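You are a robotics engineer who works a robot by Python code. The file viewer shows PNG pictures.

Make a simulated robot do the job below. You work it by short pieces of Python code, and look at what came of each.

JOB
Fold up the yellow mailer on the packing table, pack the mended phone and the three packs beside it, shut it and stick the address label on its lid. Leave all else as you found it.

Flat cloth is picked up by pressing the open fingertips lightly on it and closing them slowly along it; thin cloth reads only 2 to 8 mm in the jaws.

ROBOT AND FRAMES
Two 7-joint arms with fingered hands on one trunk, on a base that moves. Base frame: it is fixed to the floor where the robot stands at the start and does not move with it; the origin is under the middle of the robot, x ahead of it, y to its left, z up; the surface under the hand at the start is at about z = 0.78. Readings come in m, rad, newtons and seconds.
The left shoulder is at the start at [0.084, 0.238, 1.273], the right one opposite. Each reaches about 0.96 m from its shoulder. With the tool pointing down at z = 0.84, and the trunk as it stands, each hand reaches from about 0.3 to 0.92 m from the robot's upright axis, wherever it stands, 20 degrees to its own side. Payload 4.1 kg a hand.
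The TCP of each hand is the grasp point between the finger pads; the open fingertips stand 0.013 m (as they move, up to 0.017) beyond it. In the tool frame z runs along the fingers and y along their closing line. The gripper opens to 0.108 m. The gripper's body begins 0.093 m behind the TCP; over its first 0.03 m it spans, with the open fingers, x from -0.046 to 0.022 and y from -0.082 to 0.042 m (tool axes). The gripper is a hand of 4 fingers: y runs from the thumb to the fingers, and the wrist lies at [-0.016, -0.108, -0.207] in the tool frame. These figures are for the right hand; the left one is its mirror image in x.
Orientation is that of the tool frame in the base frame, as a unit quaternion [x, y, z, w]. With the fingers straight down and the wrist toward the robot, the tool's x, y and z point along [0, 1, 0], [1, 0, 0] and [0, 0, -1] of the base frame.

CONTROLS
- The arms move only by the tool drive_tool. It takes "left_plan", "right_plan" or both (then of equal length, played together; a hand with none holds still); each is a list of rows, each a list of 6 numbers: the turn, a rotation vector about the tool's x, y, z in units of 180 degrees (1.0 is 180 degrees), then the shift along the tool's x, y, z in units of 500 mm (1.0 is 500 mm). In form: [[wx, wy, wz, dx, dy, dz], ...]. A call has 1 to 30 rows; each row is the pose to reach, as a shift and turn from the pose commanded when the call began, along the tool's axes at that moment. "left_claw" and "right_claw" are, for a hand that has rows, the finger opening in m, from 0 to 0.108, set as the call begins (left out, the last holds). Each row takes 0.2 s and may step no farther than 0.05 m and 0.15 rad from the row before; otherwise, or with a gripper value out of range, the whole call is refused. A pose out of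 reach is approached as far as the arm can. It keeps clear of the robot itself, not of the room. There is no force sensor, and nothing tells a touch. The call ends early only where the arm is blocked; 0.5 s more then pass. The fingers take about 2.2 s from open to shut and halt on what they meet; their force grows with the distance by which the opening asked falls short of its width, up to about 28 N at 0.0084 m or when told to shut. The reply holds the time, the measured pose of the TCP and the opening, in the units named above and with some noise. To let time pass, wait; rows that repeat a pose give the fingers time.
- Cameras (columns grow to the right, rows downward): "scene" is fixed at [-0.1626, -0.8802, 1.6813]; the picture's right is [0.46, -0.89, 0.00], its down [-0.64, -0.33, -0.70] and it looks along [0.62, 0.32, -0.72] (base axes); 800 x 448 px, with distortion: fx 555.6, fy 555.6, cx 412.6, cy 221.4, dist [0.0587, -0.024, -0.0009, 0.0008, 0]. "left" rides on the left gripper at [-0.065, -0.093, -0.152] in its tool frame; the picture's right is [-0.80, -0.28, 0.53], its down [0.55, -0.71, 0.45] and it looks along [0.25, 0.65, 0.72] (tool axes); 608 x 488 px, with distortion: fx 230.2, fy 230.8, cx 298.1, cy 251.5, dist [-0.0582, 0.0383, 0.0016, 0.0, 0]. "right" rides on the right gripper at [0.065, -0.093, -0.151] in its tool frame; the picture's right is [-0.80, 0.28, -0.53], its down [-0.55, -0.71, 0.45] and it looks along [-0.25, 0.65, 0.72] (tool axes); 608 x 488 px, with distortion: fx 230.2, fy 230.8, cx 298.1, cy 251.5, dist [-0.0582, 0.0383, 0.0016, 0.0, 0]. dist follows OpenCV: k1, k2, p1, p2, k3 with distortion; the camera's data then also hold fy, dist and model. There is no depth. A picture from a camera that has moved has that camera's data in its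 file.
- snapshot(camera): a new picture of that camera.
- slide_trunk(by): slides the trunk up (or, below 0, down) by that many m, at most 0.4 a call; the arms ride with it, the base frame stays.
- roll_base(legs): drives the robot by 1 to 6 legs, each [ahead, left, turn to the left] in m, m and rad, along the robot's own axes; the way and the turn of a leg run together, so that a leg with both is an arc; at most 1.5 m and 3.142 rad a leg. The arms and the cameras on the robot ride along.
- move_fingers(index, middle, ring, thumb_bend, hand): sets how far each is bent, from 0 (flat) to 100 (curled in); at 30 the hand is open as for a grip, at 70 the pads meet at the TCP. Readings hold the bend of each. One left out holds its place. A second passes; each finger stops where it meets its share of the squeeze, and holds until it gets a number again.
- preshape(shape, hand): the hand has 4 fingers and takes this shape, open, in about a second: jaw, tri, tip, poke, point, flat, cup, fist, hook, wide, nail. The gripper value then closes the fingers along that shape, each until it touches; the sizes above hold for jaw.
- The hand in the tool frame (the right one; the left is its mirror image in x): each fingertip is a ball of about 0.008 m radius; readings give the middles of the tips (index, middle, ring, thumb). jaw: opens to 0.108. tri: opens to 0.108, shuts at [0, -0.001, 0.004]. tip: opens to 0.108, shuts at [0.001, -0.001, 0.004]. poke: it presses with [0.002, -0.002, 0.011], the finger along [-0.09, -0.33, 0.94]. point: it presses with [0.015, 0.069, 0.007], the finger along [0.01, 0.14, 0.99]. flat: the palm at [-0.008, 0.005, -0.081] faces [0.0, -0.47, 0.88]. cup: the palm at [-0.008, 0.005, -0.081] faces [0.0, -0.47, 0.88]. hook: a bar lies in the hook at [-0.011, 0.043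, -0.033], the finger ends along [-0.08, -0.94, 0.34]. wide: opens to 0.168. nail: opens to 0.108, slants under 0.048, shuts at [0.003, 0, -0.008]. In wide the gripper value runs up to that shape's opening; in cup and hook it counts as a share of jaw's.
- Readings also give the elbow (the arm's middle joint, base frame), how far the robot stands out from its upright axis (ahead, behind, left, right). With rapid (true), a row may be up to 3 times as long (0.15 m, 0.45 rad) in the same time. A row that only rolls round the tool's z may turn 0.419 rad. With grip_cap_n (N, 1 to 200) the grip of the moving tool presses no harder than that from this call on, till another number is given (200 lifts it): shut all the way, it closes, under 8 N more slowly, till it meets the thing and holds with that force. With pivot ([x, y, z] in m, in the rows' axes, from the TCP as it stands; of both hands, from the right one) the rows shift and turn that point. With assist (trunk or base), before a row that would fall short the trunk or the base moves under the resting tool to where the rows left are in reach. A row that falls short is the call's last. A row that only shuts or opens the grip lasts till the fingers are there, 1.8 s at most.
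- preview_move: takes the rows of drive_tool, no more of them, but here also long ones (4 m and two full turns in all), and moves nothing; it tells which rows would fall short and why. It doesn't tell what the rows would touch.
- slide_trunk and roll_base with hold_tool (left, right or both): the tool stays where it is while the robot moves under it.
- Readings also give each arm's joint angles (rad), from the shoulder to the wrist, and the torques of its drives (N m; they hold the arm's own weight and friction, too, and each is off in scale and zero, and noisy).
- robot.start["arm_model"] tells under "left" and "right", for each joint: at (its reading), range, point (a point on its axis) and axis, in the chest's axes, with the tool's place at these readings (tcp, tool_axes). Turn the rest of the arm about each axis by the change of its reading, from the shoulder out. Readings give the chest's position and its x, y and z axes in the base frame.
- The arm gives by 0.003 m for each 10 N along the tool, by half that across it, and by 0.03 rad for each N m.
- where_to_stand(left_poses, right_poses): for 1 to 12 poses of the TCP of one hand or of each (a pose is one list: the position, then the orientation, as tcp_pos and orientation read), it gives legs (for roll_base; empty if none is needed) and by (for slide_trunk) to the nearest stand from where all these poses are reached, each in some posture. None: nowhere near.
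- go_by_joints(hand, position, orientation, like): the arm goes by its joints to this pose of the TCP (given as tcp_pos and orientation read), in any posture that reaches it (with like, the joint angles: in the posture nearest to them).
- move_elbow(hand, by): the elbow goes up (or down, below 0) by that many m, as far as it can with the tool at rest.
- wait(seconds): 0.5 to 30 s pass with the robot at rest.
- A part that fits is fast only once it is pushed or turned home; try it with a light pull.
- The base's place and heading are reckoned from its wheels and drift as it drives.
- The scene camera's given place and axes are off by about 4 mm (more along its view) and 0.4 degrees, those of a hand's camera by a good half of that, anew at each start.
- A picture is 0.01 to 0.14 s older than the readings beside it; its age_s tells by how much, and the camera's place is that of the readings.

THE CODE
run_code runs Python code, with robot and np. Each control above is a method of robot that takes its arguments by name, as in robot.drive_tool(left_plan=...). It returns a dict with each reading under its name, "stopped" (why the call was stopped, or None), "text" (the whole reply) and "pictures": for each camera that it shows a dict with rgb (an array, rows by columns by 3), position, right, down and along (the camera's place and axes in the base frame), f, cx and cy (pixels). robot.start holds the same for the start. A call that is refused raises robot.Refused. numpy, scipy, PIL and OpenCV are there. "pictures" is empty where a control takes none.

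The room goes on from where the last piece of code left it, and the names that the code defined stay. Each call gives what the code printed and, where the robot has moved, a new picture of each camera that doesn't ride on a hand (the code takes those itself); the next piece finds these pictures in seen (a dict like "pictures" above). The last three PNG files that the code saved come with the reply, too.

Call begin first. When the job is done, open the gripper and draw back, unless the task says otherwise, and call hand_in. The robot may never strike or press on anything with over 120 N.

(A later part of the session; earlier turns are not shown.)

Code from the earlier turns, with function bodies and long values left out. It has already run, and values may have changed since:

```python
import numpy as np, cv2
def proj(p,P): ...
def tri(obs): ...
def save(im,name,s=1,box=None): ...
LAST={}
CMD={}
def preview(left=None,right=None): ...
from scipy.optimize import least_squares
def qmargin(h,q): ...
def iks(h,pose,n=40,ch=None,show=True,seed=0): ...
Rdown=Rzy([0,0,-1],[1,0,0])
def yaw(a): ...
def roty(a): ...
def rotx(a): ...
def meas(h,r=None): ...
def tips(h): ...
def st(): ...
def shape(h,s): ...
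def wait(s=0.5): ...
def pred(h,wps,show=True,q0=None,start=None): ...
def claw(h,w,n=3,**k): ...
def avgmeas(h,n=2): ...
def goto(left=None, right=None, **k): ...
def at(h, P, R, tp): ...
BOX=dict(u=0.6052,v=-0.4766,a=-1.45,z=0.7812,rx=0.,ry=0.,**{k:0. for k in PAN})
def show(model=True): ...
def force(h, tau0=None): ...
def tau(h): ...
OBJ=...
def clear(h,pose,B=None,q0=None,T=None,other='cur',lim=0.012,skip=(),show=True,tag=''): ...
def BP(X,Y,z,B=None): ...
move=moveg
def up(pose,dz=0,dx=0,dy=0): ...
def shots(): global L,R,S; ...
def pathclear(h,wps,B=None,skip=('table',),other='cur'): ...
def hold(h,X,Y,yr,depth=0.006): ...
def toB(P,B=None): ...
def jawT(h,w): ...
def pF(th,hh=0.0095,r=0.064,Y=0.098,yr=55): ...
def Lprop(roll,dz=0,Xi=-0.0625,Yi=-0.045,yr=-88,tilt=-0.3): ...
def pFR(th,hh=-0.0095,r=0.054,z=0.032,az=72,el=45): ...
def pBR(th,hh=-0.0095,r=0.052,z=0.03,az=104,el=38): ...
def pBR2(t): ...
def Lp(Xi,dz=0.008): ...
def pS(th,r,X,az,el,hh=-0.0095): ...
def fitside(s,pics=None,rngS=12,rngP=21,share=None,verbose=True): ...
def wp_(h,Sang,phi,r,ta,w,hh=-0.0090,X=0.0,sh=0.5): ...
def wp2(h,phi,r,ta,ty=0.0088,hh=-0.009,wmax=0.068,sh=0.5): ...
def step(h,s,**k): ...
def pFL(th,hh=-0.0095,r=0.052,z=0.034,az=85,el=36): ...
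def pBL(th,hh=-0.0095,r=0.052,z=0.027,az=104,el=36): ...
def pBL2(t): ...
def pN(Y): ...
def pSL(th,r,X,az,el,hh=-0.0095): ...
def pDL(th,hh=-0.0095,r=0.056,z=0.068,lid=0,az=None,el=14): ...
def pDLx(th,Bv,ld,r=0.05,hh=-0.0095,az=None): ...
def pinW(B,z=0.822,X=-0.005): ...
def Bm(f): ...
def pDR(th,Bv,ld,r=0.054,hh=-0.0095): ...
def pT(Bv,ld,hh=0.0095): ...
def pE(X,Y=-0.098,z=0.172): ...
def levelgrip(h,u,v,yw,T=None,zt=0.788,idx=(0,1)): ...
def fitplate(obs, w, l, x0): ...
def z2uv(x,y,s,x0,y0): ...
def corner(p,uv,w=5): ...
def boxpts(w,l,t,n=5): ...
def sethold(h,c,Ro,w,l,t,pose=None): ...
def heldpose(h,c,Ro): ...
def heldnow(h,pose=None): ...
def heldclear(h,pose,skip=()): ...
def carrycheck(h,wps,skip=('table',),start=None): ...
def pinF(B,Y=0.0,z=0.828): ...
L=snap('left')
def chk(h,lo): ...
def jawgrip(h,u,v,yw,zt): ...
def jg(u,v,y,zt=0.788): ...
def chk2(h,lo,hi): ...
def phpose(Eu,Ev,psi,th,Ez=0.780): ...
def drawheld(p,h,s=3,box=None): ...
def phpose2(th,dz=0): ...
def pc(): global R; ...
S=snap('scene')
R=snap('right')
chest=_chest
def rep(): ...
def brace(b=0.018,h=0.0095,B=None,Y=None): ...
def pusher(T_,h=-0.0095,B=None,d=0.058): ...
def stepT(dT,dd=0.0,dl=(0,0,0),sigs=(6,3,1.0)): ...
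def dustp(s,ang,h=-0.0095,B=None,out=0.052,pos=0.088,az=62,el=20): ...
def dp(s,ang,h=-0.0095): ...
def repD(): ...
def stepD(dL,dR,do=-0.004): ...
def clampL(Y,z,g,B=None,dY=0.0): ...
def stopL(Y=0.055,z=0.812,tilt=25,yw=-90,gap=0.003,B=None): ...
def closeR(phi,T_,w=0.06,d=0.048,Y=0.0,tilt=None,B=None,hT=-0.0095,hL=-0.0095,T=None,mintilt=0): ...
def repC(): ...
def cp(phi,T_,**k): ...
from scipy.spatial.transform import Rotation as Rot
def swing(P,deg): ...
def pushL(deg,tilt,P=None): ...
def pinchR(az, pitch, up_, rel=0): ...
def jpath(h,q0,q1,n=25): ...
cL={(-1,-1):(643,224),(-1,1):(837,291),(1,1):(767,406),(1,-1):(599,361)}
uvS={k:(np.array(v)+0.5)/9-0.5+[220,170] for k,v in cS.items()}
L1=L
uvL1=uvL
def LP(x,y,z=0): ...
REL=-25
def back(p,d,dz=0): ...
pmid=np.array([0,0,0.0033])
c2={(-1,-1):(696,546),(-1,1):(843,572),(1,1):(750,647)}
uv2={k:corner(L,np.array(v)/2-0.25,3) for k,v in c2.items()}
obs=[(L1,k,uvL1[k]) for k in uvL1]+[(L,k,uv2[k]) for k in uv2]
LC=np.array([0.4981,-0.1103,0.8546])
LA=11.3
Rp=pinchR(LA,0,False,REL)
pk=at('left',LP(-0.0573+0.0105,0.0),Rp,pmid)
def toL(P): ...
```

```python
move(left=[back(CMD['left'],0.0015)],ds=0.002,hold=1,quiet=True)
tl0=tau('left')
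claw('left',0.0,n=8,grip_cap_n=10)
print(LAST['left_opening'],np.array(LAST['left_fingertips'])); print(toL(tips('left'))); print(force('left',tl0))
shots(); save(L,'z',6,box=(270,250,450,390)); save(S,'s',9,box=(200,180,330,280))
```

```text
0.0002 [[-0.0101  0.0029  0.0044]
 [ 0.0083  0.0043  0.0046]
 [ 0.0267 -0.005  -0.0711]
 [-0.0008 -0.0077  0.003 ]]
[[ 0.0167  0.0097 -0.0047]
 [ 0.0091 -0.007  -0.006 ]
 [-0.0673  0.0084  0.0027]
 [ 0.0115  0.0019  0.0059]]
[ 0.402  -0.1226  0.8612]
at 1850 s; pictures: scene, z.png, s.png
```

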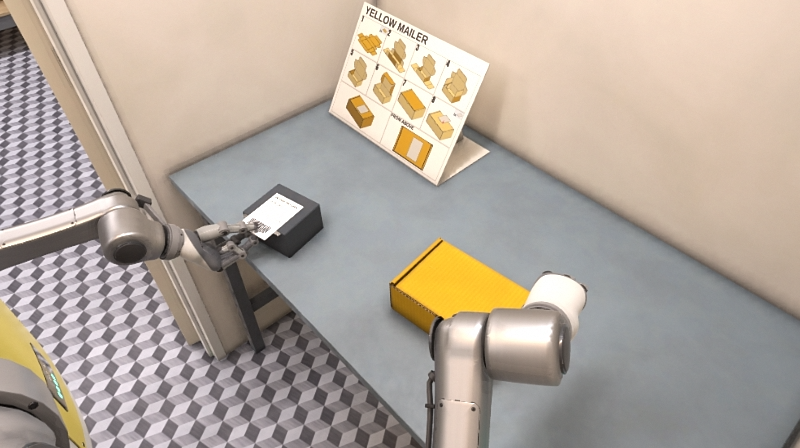

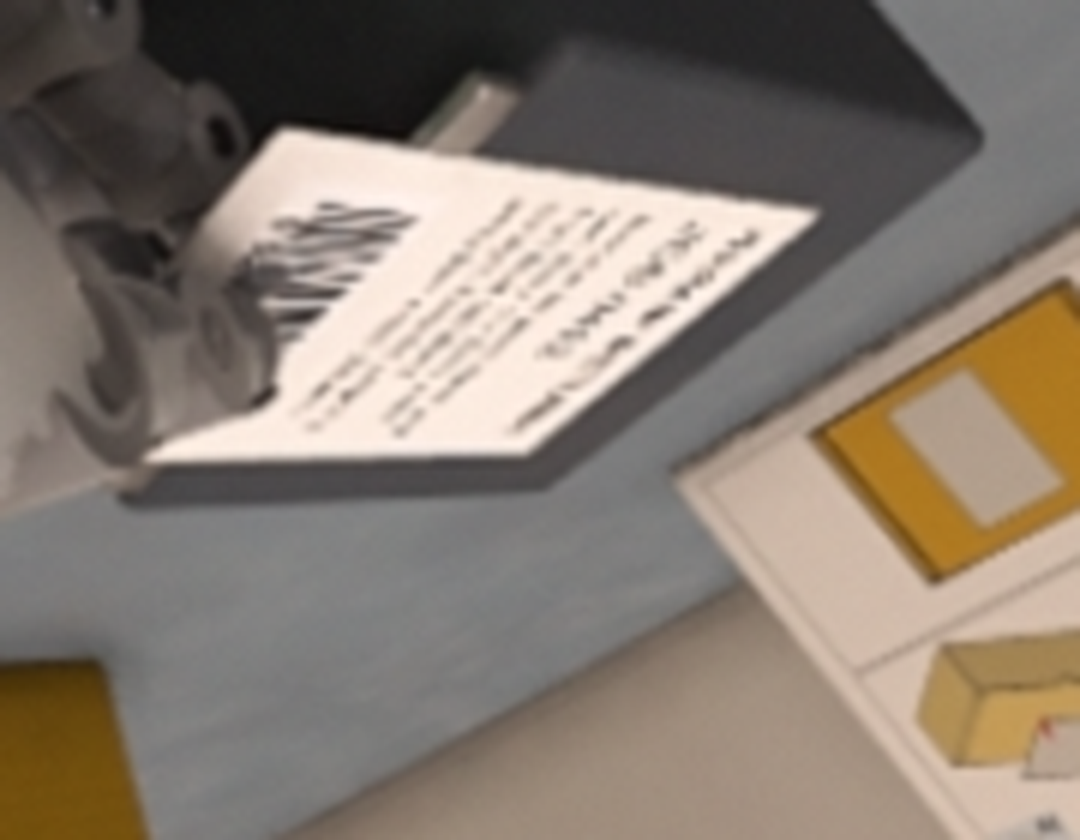

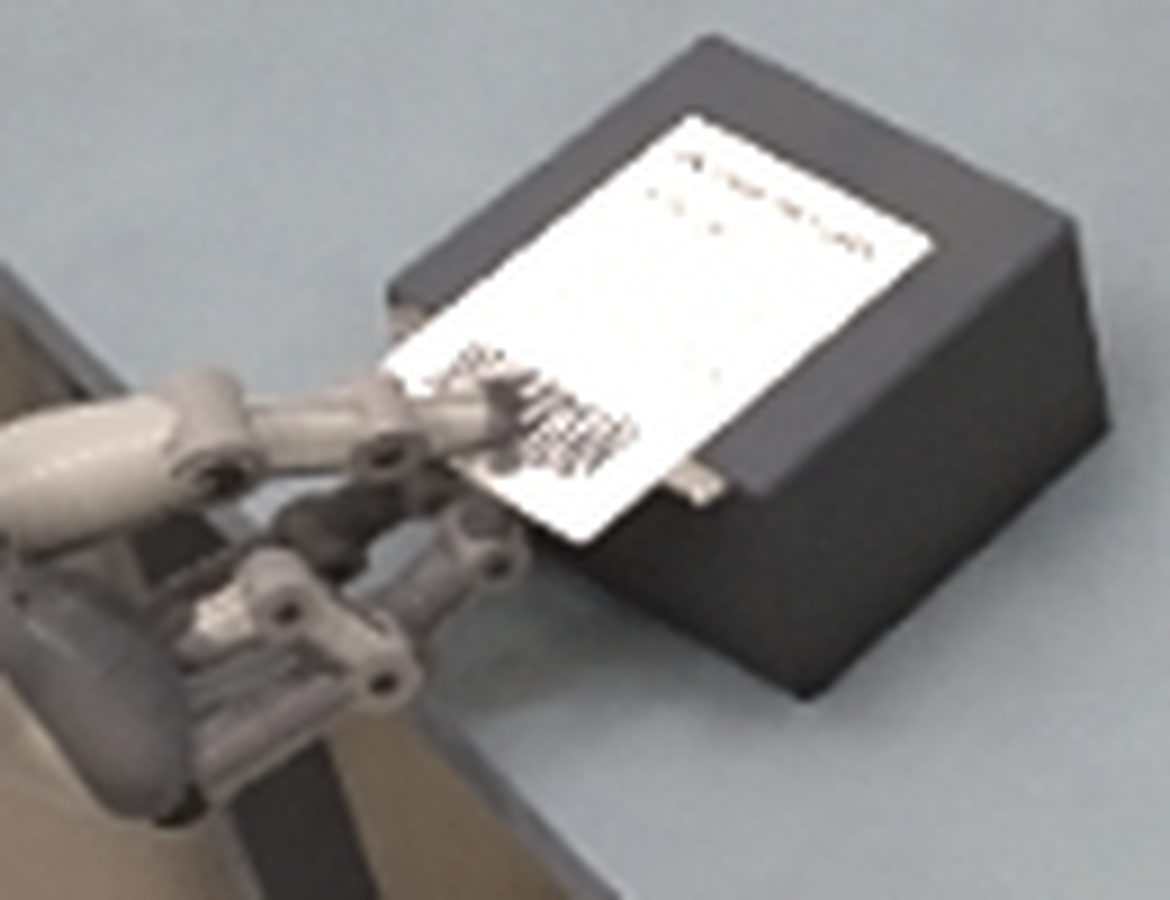

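```python
pg=CMD['left']; mg=avgmeas('left'); print(mg[0])
tl0=tau('left')
move(left=[back(pg,0.002,0.008)],ds=0.0015,hold=2,quiet=True,force=True)
print(LAST['left_opening'],np.array(LAST['left_fingertips'])); print(toL(tips('left'))); print(force('left',tl0))
shots(); save(L,'z',6,box=(270,250,450,390)); save(S,'s',9,box=(200,180,330,280))
```

```text
[ 0.4497 -0.1175  0.8528]
near label indexM -0.0071
left pred q [-0.31  0.65 -0.1   2.07 -2.63  0.7   0.09] ikerr 0.0000 marg 0.23 elbV 0.06 elbZmin 0.98
0.0002 [[-0.0102  0.006   0.0043]
 [ 0.0083  0.0043  0.0046]
 [ 0.0267 -0.005  -0.0711]
 [-0.0018 -0.0072  0.003 ]]
[[ 0.0158  0.0094 -0.0016]
 [ 0.0083 -0.0075  0.0001]
 [-0.0681  0.0078  0.0094]
 [ 0.0111  0.0024  0.0116]]
[-5.7337  1.0972 -4.1738]
at 1853 s; pictures: scene, z.png, s.png
```

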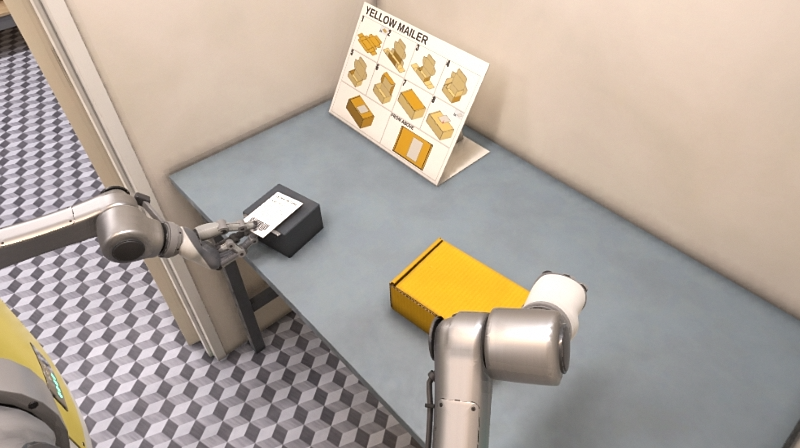

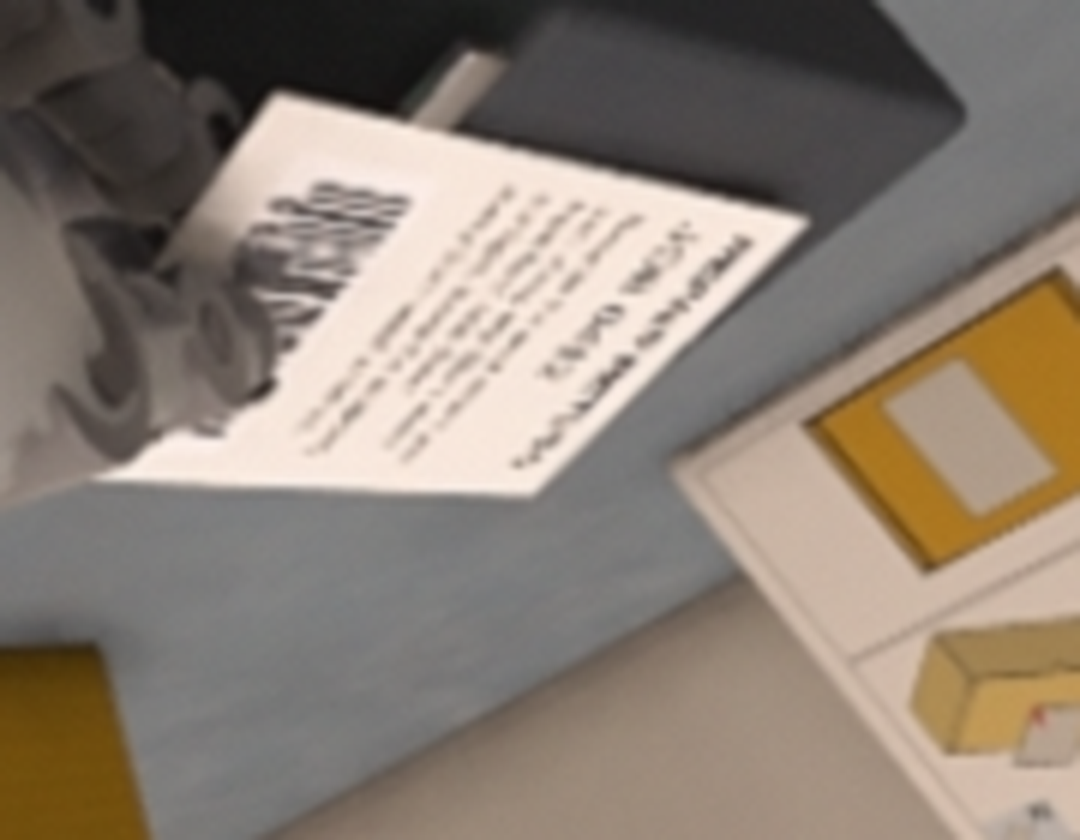

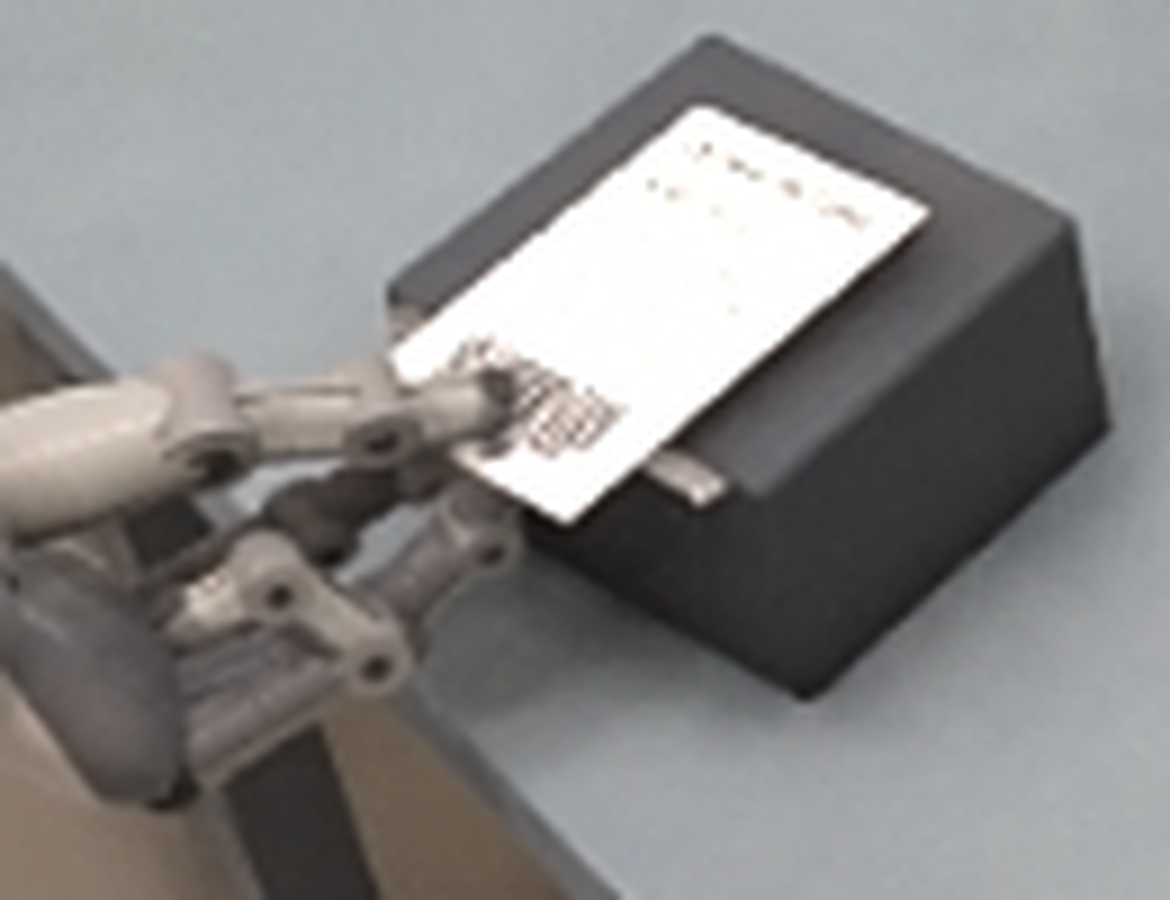

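```python
OBJ.pop('label',None)
move(left=[back(pg,0.004,0.02),back(pg,0.005,0.06)],ds=0.005,hold=2,quiet=True)
print(LAST['left_opening'],np.array(LAST['left_fingertips'])); print(toL(tips('left')))
shots(); save(L,'z',6,box=(270,250,450,390)); save(S,'s',9,box=(190,160,320,260))
```

```text
0.0002 [[-0.0102  0.0077  0.0059]
 [ 0.0107  0.0039  0.004 ]
 [ 0.0267 -0.005  -0.0711]
 [-0.0019 -0.0044  0.0023]]
[[ 0.0132  0.0103  0.0505]
 [ 0.0027 -0.0079  0.0543]
 [-0.0722  0.0094  0.0632]
 [ 0.0065  0.0043  0.0626]]
at 1856 s; pictures: scene, z.png, s.png
```

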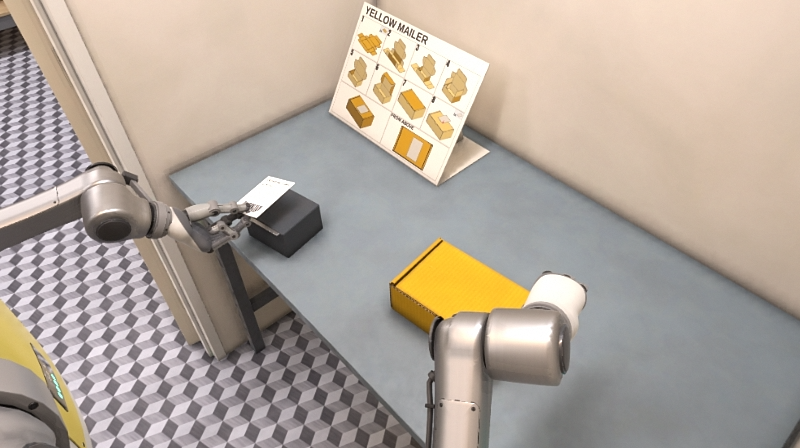

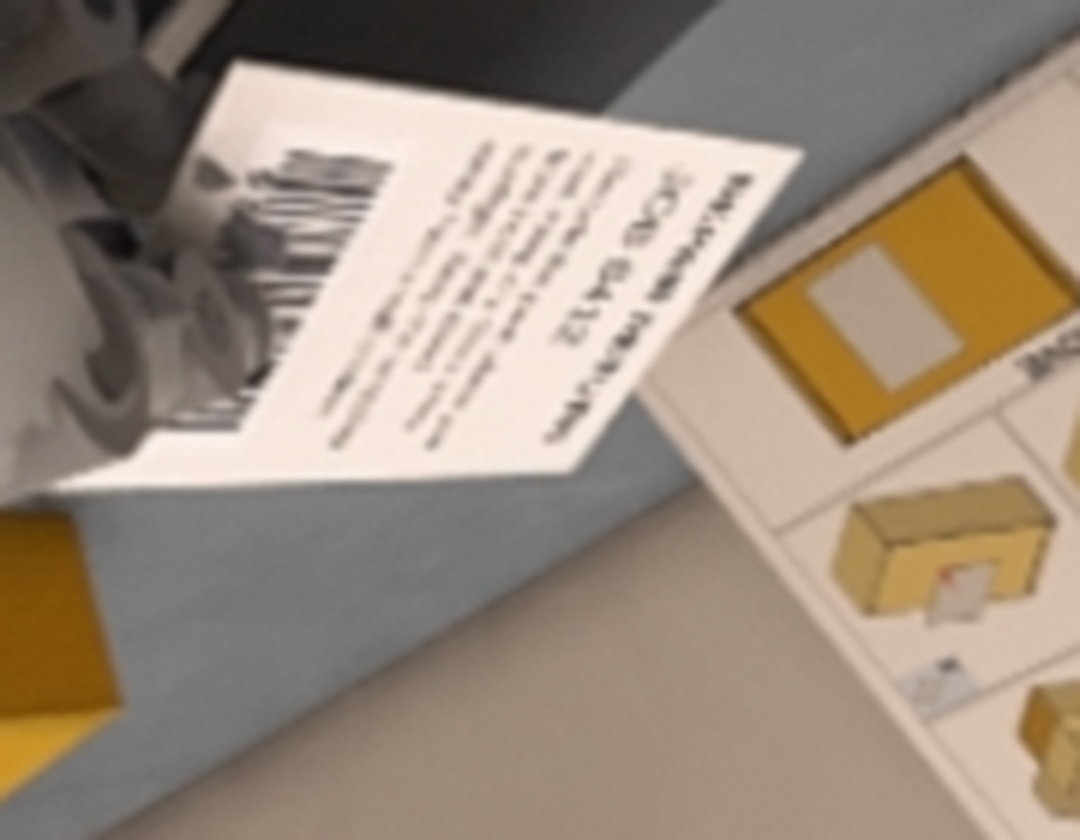

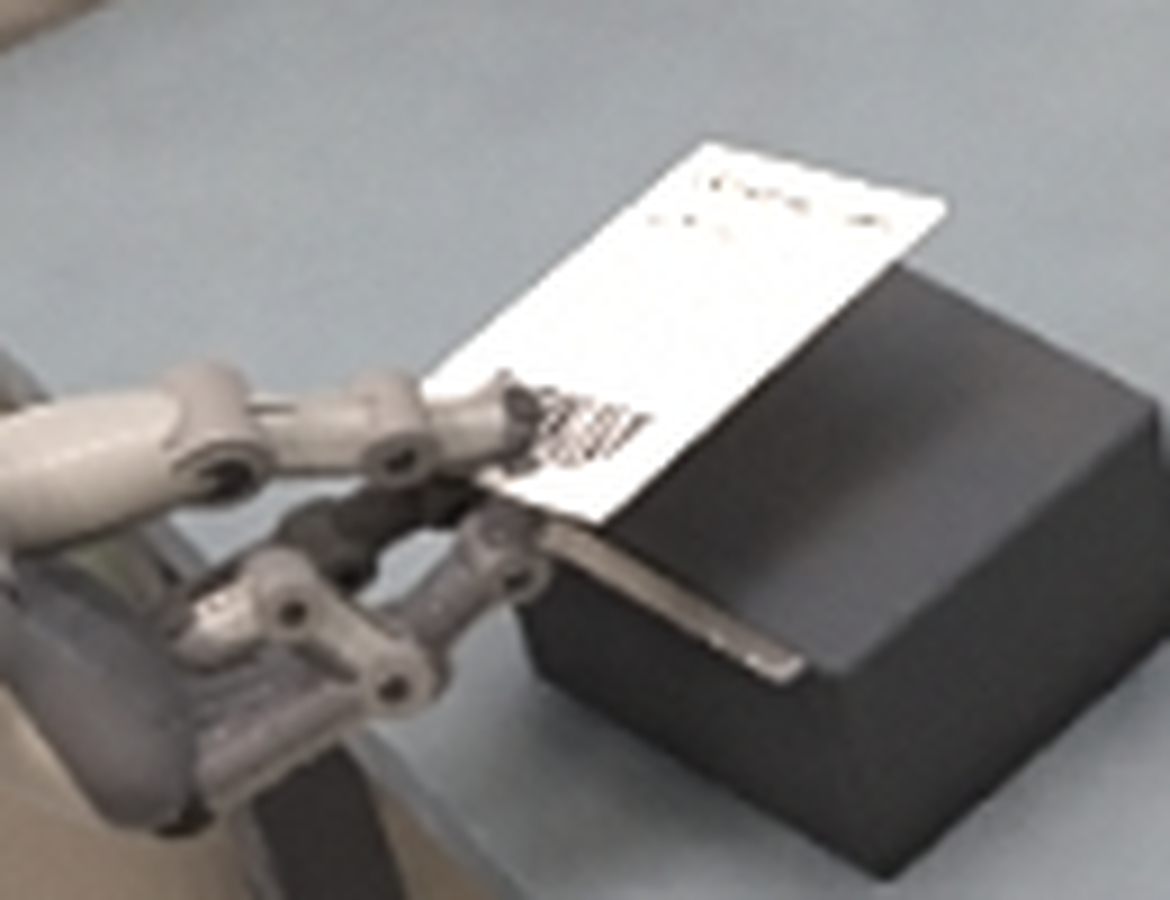

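```python
def zc(uv,s,o): return (np.array(uv)+0.5)/s-0.5+np.array(o)
obs=[(L,(-1,-1),zc((236,58),6,(270,250))),(L,(-1,1),zc((806,149),6,(270,250))),(L,(1,1),zc((572,473),6,(270,250))),
     (S,(-1,1),zc((704,140),9,(190,160))),(S,(1,1),zc((950,203),9,(190,160))),(S,(1,-1),zc((598,523),9,(190,160)))]
x=fitplate(obs,0.0766,0.1146,[*(LC+[0,0,0.06]),LA-90,0,0])
def plateR(x): return yaw(x[3])*rotx(x[4])*roty(x[5])
m=meas('left'); HL=(m[1].inv().apply(x[:3]-m[0]), m[1].inv()*plateR(x)); print(HL[0],HL[1].as_matrix())
print('tips in label',plateR(x).inv().apply(tips('left')-x[:3])+[0,0.0573,0])
Lold=L
wait(1.0); print(np.array(LAST['left_fingertips'])); wait(1.0); print(np.array(LAST['left_fingertips']))
shots(); save(np.hstack([Lold['rgb'][250:390,270:450],L['rgb'][250:390,270:450]]),'z',4)
```

```text
plate [  0.4935  -0.1065   0.913  -75.7036   1.6155 -12.6507] res [ 0.1  0.   0.   0.3  0.3 -0.1  0.1  0.7 -0.5  0.2  0.1  0.2]
[[ 0.558  -0.1286  0.923 ]
 [ 0.447  -0.1569  0.9198]
 [ 0.429  -0.0844  0.903 ]
 [ 0.54   -0.0561  0.9063]]
[-0.0221 -0.0003  0.0448] [[ 0.8656 -0.4685 -0.1768]
 [-0.2151 -0.029  -0.9762]
 [ 0.4522  0.883  -0.1259]]
tips in label [[-0.009   0.0171 -0.005 ]
 [ 0.009   0.0058 -0.0047]
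 [-0.0092 -0.0678  0.0106]
 [-0.0009  0.0104  0.0058]]
[[-0.0102  0.0077  0.0059]
 [ 0.0107  0.0039  0.004 ]
 [ 0.0267 -0.005  -0.0711]
 [-0.0019 -0.0044  0.0023]]
[[-0.0102  0.0077  0.0059]
 [ 0.0093  0.0046  0.0038]
 [ 0.0267 -0.005  -0.0711]
 [-0.0019 -0.0044  0.0023]]
at 1858 s; pictures: scene, z.png
```

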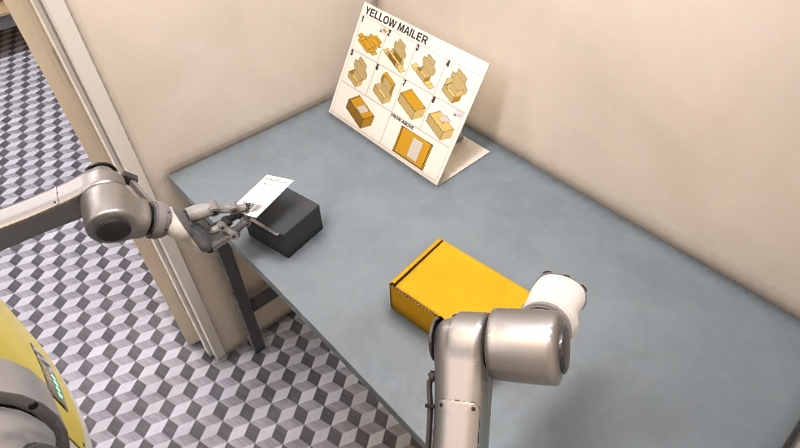

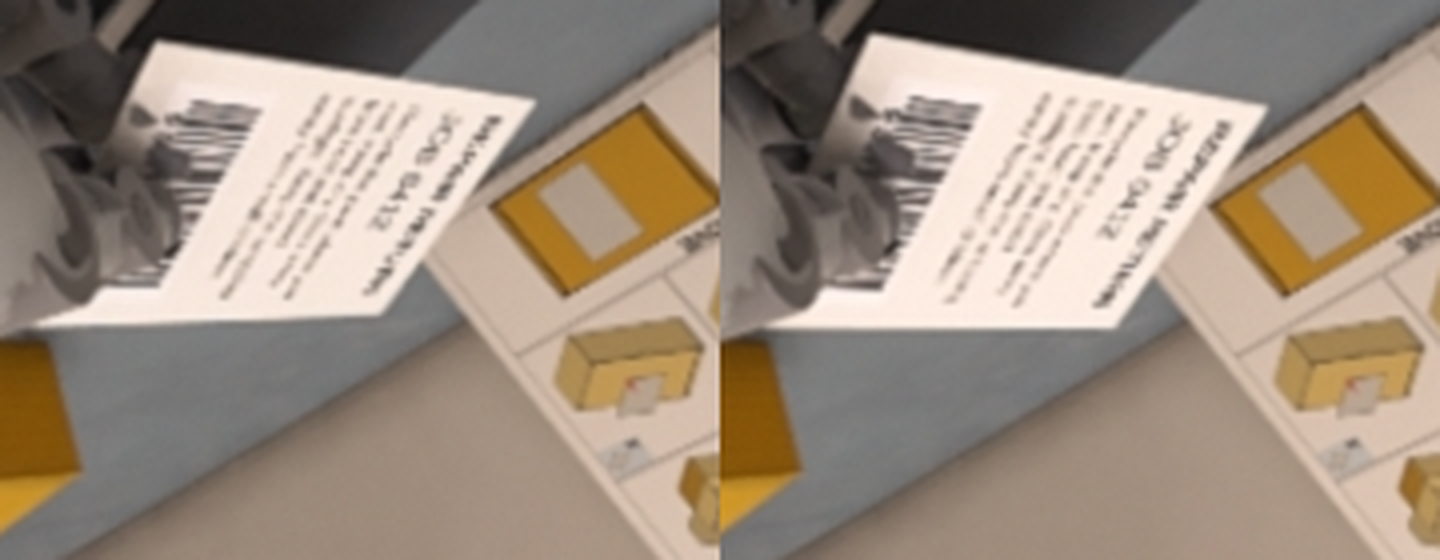

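```python
def fitlabel(L_=None,init=None,extra=None,verbose=True):
    # edge fit of the white label in given pictures; returns pose in table frame
    pics=L_ or [L,S]
    c0_,R0_=init
    def pose(x): return c0_+x[:3], R0_*Rot.from_rotvec(x[3:])
    cs=np.array([[-1,-1,0],[-1,1,0],[1,1,0],[1,-1,0],[-1,-1,0]])*[0.0383,0.0573,0]
    x=np.zeros(6)
    for rng in (6,4,2.5,2):
        ob=[]
        c,Ro=pose(x)
        for p in pics:
            g=cv2.GaussianBlur(p['rgb'].min(2).astype(np.float32),(0,0),0.6)
            cc=proj(p,c)[0]
            for i in range(4):
                for f in np.linspace(0.06,0.94,16):
                    P=cs[i]*(1-f)+cs[i+1]*f; uv=proj(p,c+Ro.apply(P))[0]; t=proj(p,c+Ro.apply(P+(cs[i+1]-cs[i])*0.02))[0]-uv
                    n=np.array([-t[1],t[0]])/np.linalg.norm(t)
                    if n@(uv-cc)<0: n=-n
                    s=np.arange(-rng-1.5,rng+1.51,0.25); Q_=(uv+s[:,None]*n).astype(np.float32)
                    if (Q_<1).any() or (Q_[:,0]>g.shape[1]-2).any() or (Q_[:,1]>g.shape[0]-2).any(): continue
                    pr=cv2.remap(g,Q_[None,:,0],Q_[None,:,1],cv2.INTER_LINEAR)[0]
                    d=pr[:-8]-pr[8:]; j=int(d.argmax())
                    if d[j]>30 and pr[j]>150 and 0<j<len(d)-1: ob.append((p,P,uv+s[j+4]*n,n))
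        def res(x):
            c,Ro=pose(x); return np.r_[[ (proj(p,c+Ro.apply(P))[0]-uv)@n for p,P,uv,n in ob],x[:3]*30,x[3:]*1.0]
        so=least_squares(res,x,loss='soft_l1',f_scale=0.4,x_scale=[.001]*3+[.02]*3); x=so.x
    c,Ro=pose(x)
    if verbose: print('n',len(ob),'med res %.2f'%np.median(abs(so.fun[:-6])),'c',np.round(c,4),'yaw/pitch/roll',np.round(Ro.as_euler('ZXY',degrees=True)+[90,0,0],1))
    return c,Ro
def labnow(pose=None):
    m=pose or meas('left'); return m[0]+m[1].apply(HL[0]),m[1]*HL[1]
def drawlab(p,cR,s=4,w=80,col=(0,255,0)):
    c,Ro=cR; im=cv2.resize(p['rgb'],None,fx=s,fy=s,interpolation=cv2.INTER_CUBIC)
    P=c+Ro.apply(np.array([[1,1,0],[1,-1,0],[-1,-1,0],[-1,1,0],[1,1,0]])*[0.0383,0.0573,0])
    for i in range(4):
        uv=(proj(p,P[i]+np.linspace(0,1,8)[:,None]*(P[i+1]-P[i]))+0.5)*s; cv2.polylines(im,[uv.astype(np.int32)],False,col,1,cv2.LINE_AA)
    u,v=proj(p,c)[0]; u=int(np.clip(u,w,p['rgb'].shape[1]-w)); v=int(np.clip(v,w,p['rgb'].shape[0]-w))
    return im[(v-w)*s:(v+w)*s,(u-w)*s:(u+w)*s]
def updlab(pics=None):
    global HL
    cR=fitlabel(pics,labnow()); m=meas('left'); HL=(m[1].inv().apply(cR[0]-m[0]),m[1].inv()*cR[1])
    print('tips in label',np.round(cR[1].inv().apply(tips('left')-cR[0])+[0,0.0573,0],4)[[0,1,3]].tolist()); return cR
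cR=updlab(); save(np.hstack([drawlab(L,cR),drawlab(S,cR)]),'z')
BOX.update(u=0.636,v=-0.527,a=4.7)
ZL=0.860
def labpose(th,dz=0,X=0.0585,Y=-0.019,da=0):
    Ro=yaw(BOX['a']-90+da)*rotx(-th); far=BP(X,Y,ZL+dz); return far-Ro.apply([0,0.0573,0]),Ro
def handfor(cR): 
    Rh=cR[1]*HL[1].inv(); return cR[0]-Rh.apply(HL[0]),Rh
print(labpose(15)[0],labpose(15)[1].apply([0,1,0]))
ph=handfor(labpose(15,0.06))
r=pred('left',[up(CMD['left'],0.06),ph])
for th in (12,15,18,21):
    q,o=clear('left',handfor(labpose(th)),q0=r['q'],lim=0.02,tag=th); print(np.round(q,2))
```

```text
n 101 med res 0.27 c [ 0.4923 -0.1054  0.9154] yaw/pitch/roll [ 15.2   3.9 -13.8]
tips in label [[-0.0087, 0.0177, -0.0058], [0.0079, 0.0067, -0.0058], [-0.0004, 0.0114, 0.0051]]
[ 0.6407 -0.5457  0.8748] [ 0.9627  0.0791 -0.2588]
left pred q [ 0.78  0.04 -0.62  1.5  -2.86  1.57  0.45] ikerr 0.0001 marg 0.00 elbV 0.08 elbZmin 0.94
12 left ik 0.000 marg 0.03 elb [ 0.32 -0.19  1.03] | lid-indexD 7, F-indexP 9, T-indexM 9
[ 0.8   0.12 -0.83  1.41 -2.83  1.36  0.6 ]
15 left ik 0.000 marg 0.03 elb [ 0.31 -0.2   1.02] | lid-indexD 12, F-middleM 15, T-indexM 16
[ 0.77  0.08 -0.73  1.4  -2.83  1.41  0.51]
18 left ik 0.000 marg 0.03 elb [ 0.3  -0.21  1.02] | lid-indexD 17
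[ 0.76  0.04 -0.65  1.39 -2.83  1.46  0.44]
21 left ik 0.000 marg 0.06 elb [ 0.3  -0.22  1.02] | 
[ 0.77  0.02 -0.6   1.36 -2.81  1.5   0.41]
at 1858 s; pictures: z.png
```

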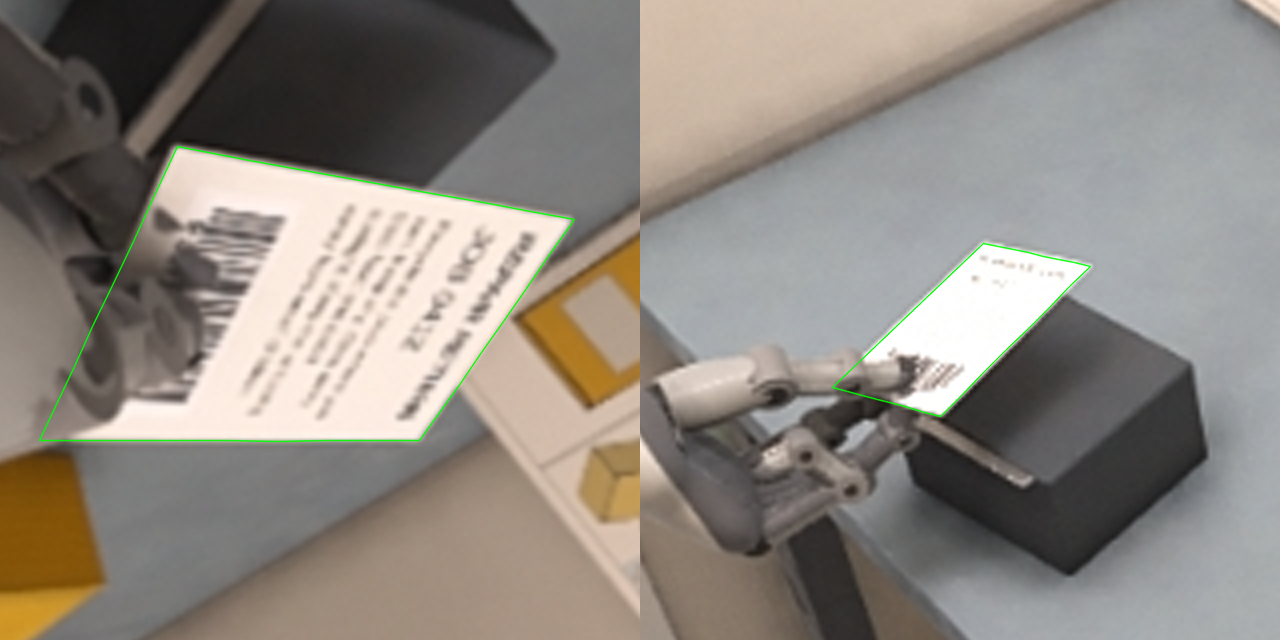

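```python
pp=handfor(labpose(14)); c0,CR=chest()
iks('left',pp,n=60,show=12)
print('hover'); iks('left',handfor(labpose(14,0.06)),n=40,show=6)
for du,dv,dz in [(0,-0.08,0),(0,0,-0.1),(0,0,0.1),(0.07,0,0),(-0.07,0,0)]:
    ch=(c0+[du,dv,dz],CR); s=[q for q in iks('left',pp,n=30,ch=ch,show=False) if q[4]<-1.5]
    print(du,dv,dz,[(np.round(q,1).tolist(),round(qmargin('left',q).min(),2)) for q in s[:3]])
print(preview(left=[up(CMD['left'],0.06),handfor(labpose(14,0.06)),pp])['text'])
```

```text
[ 1.43  0.24 -1.67  1.31 -2.2   0.94  1.21] marg 0.64 elb [ 0.42 -0.22  1.23]
[ 1.66  0.15 -2.    1.28 -1.99  0.7   1.41] marg 0.55 elb [ 0.41 -0.27  1.3 ]
[ 0.72  0.05 -1.04  1.52  0.23 -1.43 -2.31] marg 0.46 elb [ 0.29 -0.21  1.  ]
[ 1.61  0.2  -2.13  1.62  0.73 -0.78 -1.24] marg 0.43 elb [ 0.42 -0.25  1.28]
[ 1.13  0.24 -1.25  1.34 -2.46  1.18  0.94] marg 0.40 elb [ 0.39 -0.18  1.13]
[ 0.54 -0.15 -0.77  1.46 -0.02 -1.46 -2.62] marg 0.25 elb [ 0.22 -0.27  0.97]
[ 0.91  0.17 -0.94  1.38 -2.69  1.33  0.7 ] marg 0.18 elb [ 0.34 -0.19  1.06]
[ 1.9  -0.02 -2.54  1.59  0.59 -0.43 -0.67] marg 0.03 elb [ 0.38 -0.34  1.36]
[ 0.43 -0.37 -0.52  1.4  -0.27 -1.41 -2.89] marg 0.03 elb [ 0.17 -0.34  0.97]
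[ 1.97 -0.14 -2.54  1.25 -1.6   0.25  1.62] marg 0.03 elb [ 0.36 -0.39  1.36]
hover
[ 1.76  0.22 -1.96  1.37 -1.91  0.74  1.37] marg 0.61 elb [ 0.41 -0.26  1.35]
[ 0.77  0.05 -0.98  1.62  0.27 -1.57 -2.33] marg 0.44 elb [ 0.3  -0.22  1.02]
[ 1.04  0.22 -0.98  1.46 -2.56  1.41  0.78] marg 0.30 elb [ 0.37 -0.18  1.11]
[ 2.11 -0.08 -2.53  1.35 -1.4   0.22  1.46] marg 0.04 elb [ 0.35 -0.38  1.42]
[ 0.82  0.08 -0.68  1.5  -2.82  1.54  0.51] marg 0.04 elb [ 0.32 -0.21  1.03]
[ 0.5  -0.37 -0.52  1.5  -0.23 -1.57 -2.89] marg 0.03 elb [ 0.19 -0.34  0.98]
0 -0.08 0 [([1.6, 0.4, -1.9, 1.5, -2.2, 0.8, 1.4], np.float64(0.65)), ([1.9, 0.1, -2.3, 1.5, -2.1, 0.4, 1.8], np.float64(0.23)), ([0.8, 0.3, -0.9, 1.6, -2.6, 1.3, 0.6], np.float64(0.21))]
0 0 -0.1 [([1.8, 0.3, -1.9, 1.4, -1.8, 0.8, 1.3], np.float64(0.63)), ([1.1, 0.3, -1.0, 1.5, -2.4, 1.4, 0.8], np.float64(0.42)), ([0.9, 0.1, -0.6, 1.5, -2.8, 1.6, 0.5], np.float64(0.06))]
0 0 0.1 [([0.8, 0.1, -1.0, 1.2, -2.8, 1.1, 0.7], np.float64(0.08)), ([1.7, -0.2, -2.5, 1.0, -1.7, 0.3, 1.6], np.float64(0.03))]
0.07 0 0 [([1.6, 0.2, -1.9, 1.5, -2.2, 0.9, 1.6], np.float64(0.56)), ([0.8, 0.1, -0.9, 1.6, -2.8, 1.5, 0.7], np.float64(0.04))]
-0.07 0 0 [([1.0, 0.1, -0.9, 1.1, -2.6, 1.2, 0.6], np.float64(0.29)), ([0.9, 0.0, -0.6, 1.1, -2.8, 1.3, 0.4], np.float64(0.04))]
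every row is in reach
left fingertips at the last pose, as now bent (base frame): [[0.402, -0.701, 0.878], [0.386, -0.716, 0.881], [0.326, -0.683, 0.917], [0.396, -0.709, 0.891]]
every row is in reach
left fingertips at the last pose, as now bent (base frame): [[0.402, -0.701, 0.878], [0.386, -0.716, 0.881], [0.326, -0.683, 0.917], [0.396, -0.709, 0.891]]
at 1858 s; pictures: scene
```

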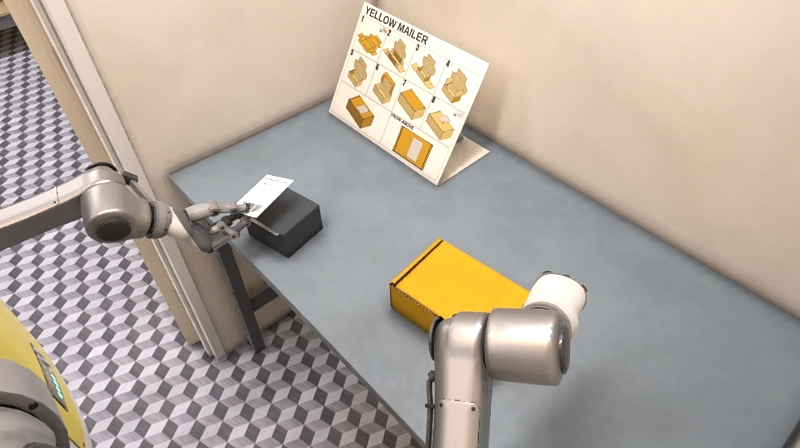

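```python
pkT=np.array([0.002,-0.002,0.003])
TPoke=np.array([[0.002,-0.002,0.003],[-0.01,-0.005,-0.06],[-0.027,-0.005,-0.06],[0.0,-0.03,-0.04]])
qL=[1.13,0.24,-1.25,1.34,-2.46,1.18,0.94]
for yw in (20,40,60,80):
  for tl_ in (0,15):
    Rr=yaw(BOX['a']+yw)*roty(-tl_)*Rdown
    pin=at('right',BP(0.050,-0.019,ZL+0.011),Rr,pkT); sb=up(pin,0.07,0.0,-0.08)
    r=pred('right',[sb,pin],show=False)
    q,o=clear('right',pin,q0=r['q'],T=TPoke,other=(pp,np.array(qL)),lim=0.0,tag=(yw,tl_)); print('    ',np.round(q,2),round(r['m'],2),round(r['out'],2),[ (round(a_,3),b,c) for a_,b,c in o if b.startswith('other')])
```

```text
(20, 0) right ik 0.000 marg 0.77 elb [ 0.29 -0.74  1.03] | other:j6-j6 -14
     [ 0.71  0.37 -0.6   1.41  0.54 -1.14  0.27] 0.5 -0.86 [(np.float64(-0.014), 'other:j6', 'j6')]
(20, 15) right ik 0.000 marg 0.75 elb [ 0.24 -0.75  0.99] | other:wrist-j6 -15
     [ 0.54  0.35 -0.52  1.52  0.39 -0.9   0.24] 0.5 -0.86 [(np.float64(-0.015), 'other:wrist', 'j6')]
(40, 0) right ik 0.000 marg 0.84 elb [ 0.31 -0.76  1.06] | other:j6-j6 21
     [ 0.77  0.44 -0.63  1.34  0.88 -1.09 -0.15] 0.51 -0.87 [(np.float64(0.021), 'other:j6', 'j6')]
(40, 15) right ik 0.000 marg 0.87 elb [ 0.27 -0.78  1.02] | other:j6-j6 35
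     [ 0.63  0.47 -0.55  1.45  0.91 -0.85 -0.23] 0.5 -0.87 [(np.float64(0.035), 'other:j6', 'j6')]
(60, 0) right ik 0.000 marg 0.85 elb [ 0.33 -0.76  1.09] | 
     [ 0.87  0.45 -0.65  1.19  1.21 -1.14 -0.61] 0.49 -0.88 [(np.float64(0.061), 'other:j6', 'j6')]
(60, 15) right ik 0.000 marg 0.89 elb [ 0.31 -0.78  1.06] | 
     [ 0.77  0.49 -0.55  1.24  1.39 -0.99 -0.79] 0.49 -0.88 [(np.float64(0.064), 'other:thumbD', 'thumbM')]
(80, 0) right ik 0.000 marg 0.72 elb [ 0.36 -0.73  1.12] | 
     [ 1.    0.4  -0.66  0.92  1.44 -1.29 -1.09] 0.48 -0.89 [(np.float64(0.07), 'other:indexD', 'indexM')]
(80, 15) right ik 0.000 marg 0.73 elb [ 0.36 -0.73  1.11] | 
     [ 0.96  0.41 -0.52  0.82  1.63 -1.28 -1.31] 0.48 -0.89 [(np.float64(0.07), 'other:indexD', 'indexM')]
at 1858 s; pictures: none, as the robot has not moved
```

```python
Rr=yaw(BOX['a']+68)*roty(-10)*Rdown
sb=at('right',BP(0.050,-0.115,ZL+0.075),Rr,pkT)
hv=handfor(labpose(14,0.05))
w1=up(CMD['left'],0.035,0.01,-0.02)
print(pathclear('left',[w1,hv],skip=()))
shape('right','poke')
move(left=[w1,hv],right=[CMD['right'],sb],ds=0.015,dr=0.06,hold=2)
st(); print(np.array(LAST['left_fingertips']))
shots(); cR=updlab([L,S,R]); save(np.hstack([drawlab(p,cR,s=3,w=100) for p in (L,S,R)]),'z'); show()
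```

```text
(np.float64(0.05776835446294538), 'disp', 'indexD', array([ 0.446, -0.127,  0.926]))
left err mm [3.2 2.5 0.6] rot [-0.003 -0.004 -0.003] open 0.0002
right err mm [-0.6 -0.9  0.3] rot [ 0.002  0.002 -0.001] open 0.0003
left [ 0.5963 -0.5463  0.9372] z [ 0.84 -0.39 -0.37] y [-0.31  0.2  -0.93] open 0.0002 q [ 0.99  0.22 -0.95  1.49 -2.6   1.42  0.76] elb [ 0.37 -0.17  1.09]
right [ 0.697  -0.6376  0.9386] z [ 0.05  0.17 -0.98] y [0.29 0.94 0.18] open 0.0003 q [ 0.87  0.62 -0.46  1.17  1.53 -1.28 -0.95] elb [ 0.32 -0.82  1.12]
base [-0.055 -0.406 -0.923] chestz 1.2827 t 1868.2
[[-0.0102  0.0077  0.0059]
 [ 0.0106  0.0037  0.0031]
 [ 0.0267 -0.005  -0.0711]
 [-0.0018 -0.0055  0.0019]]
n 152 med res 0.48 c [ 0.6414 -0.5464  0.9246] yaw/pitch/roll [  3.8 -15.3  -1.4]
tips in label [[-0.0112, 0.0202, -0.006], [0.0065, 0.0082, -0.0058], [-0.0024, 0.0133, 0.0057]]
at 1868 s; pictures: scene, z.png, s.png, lr.png
```

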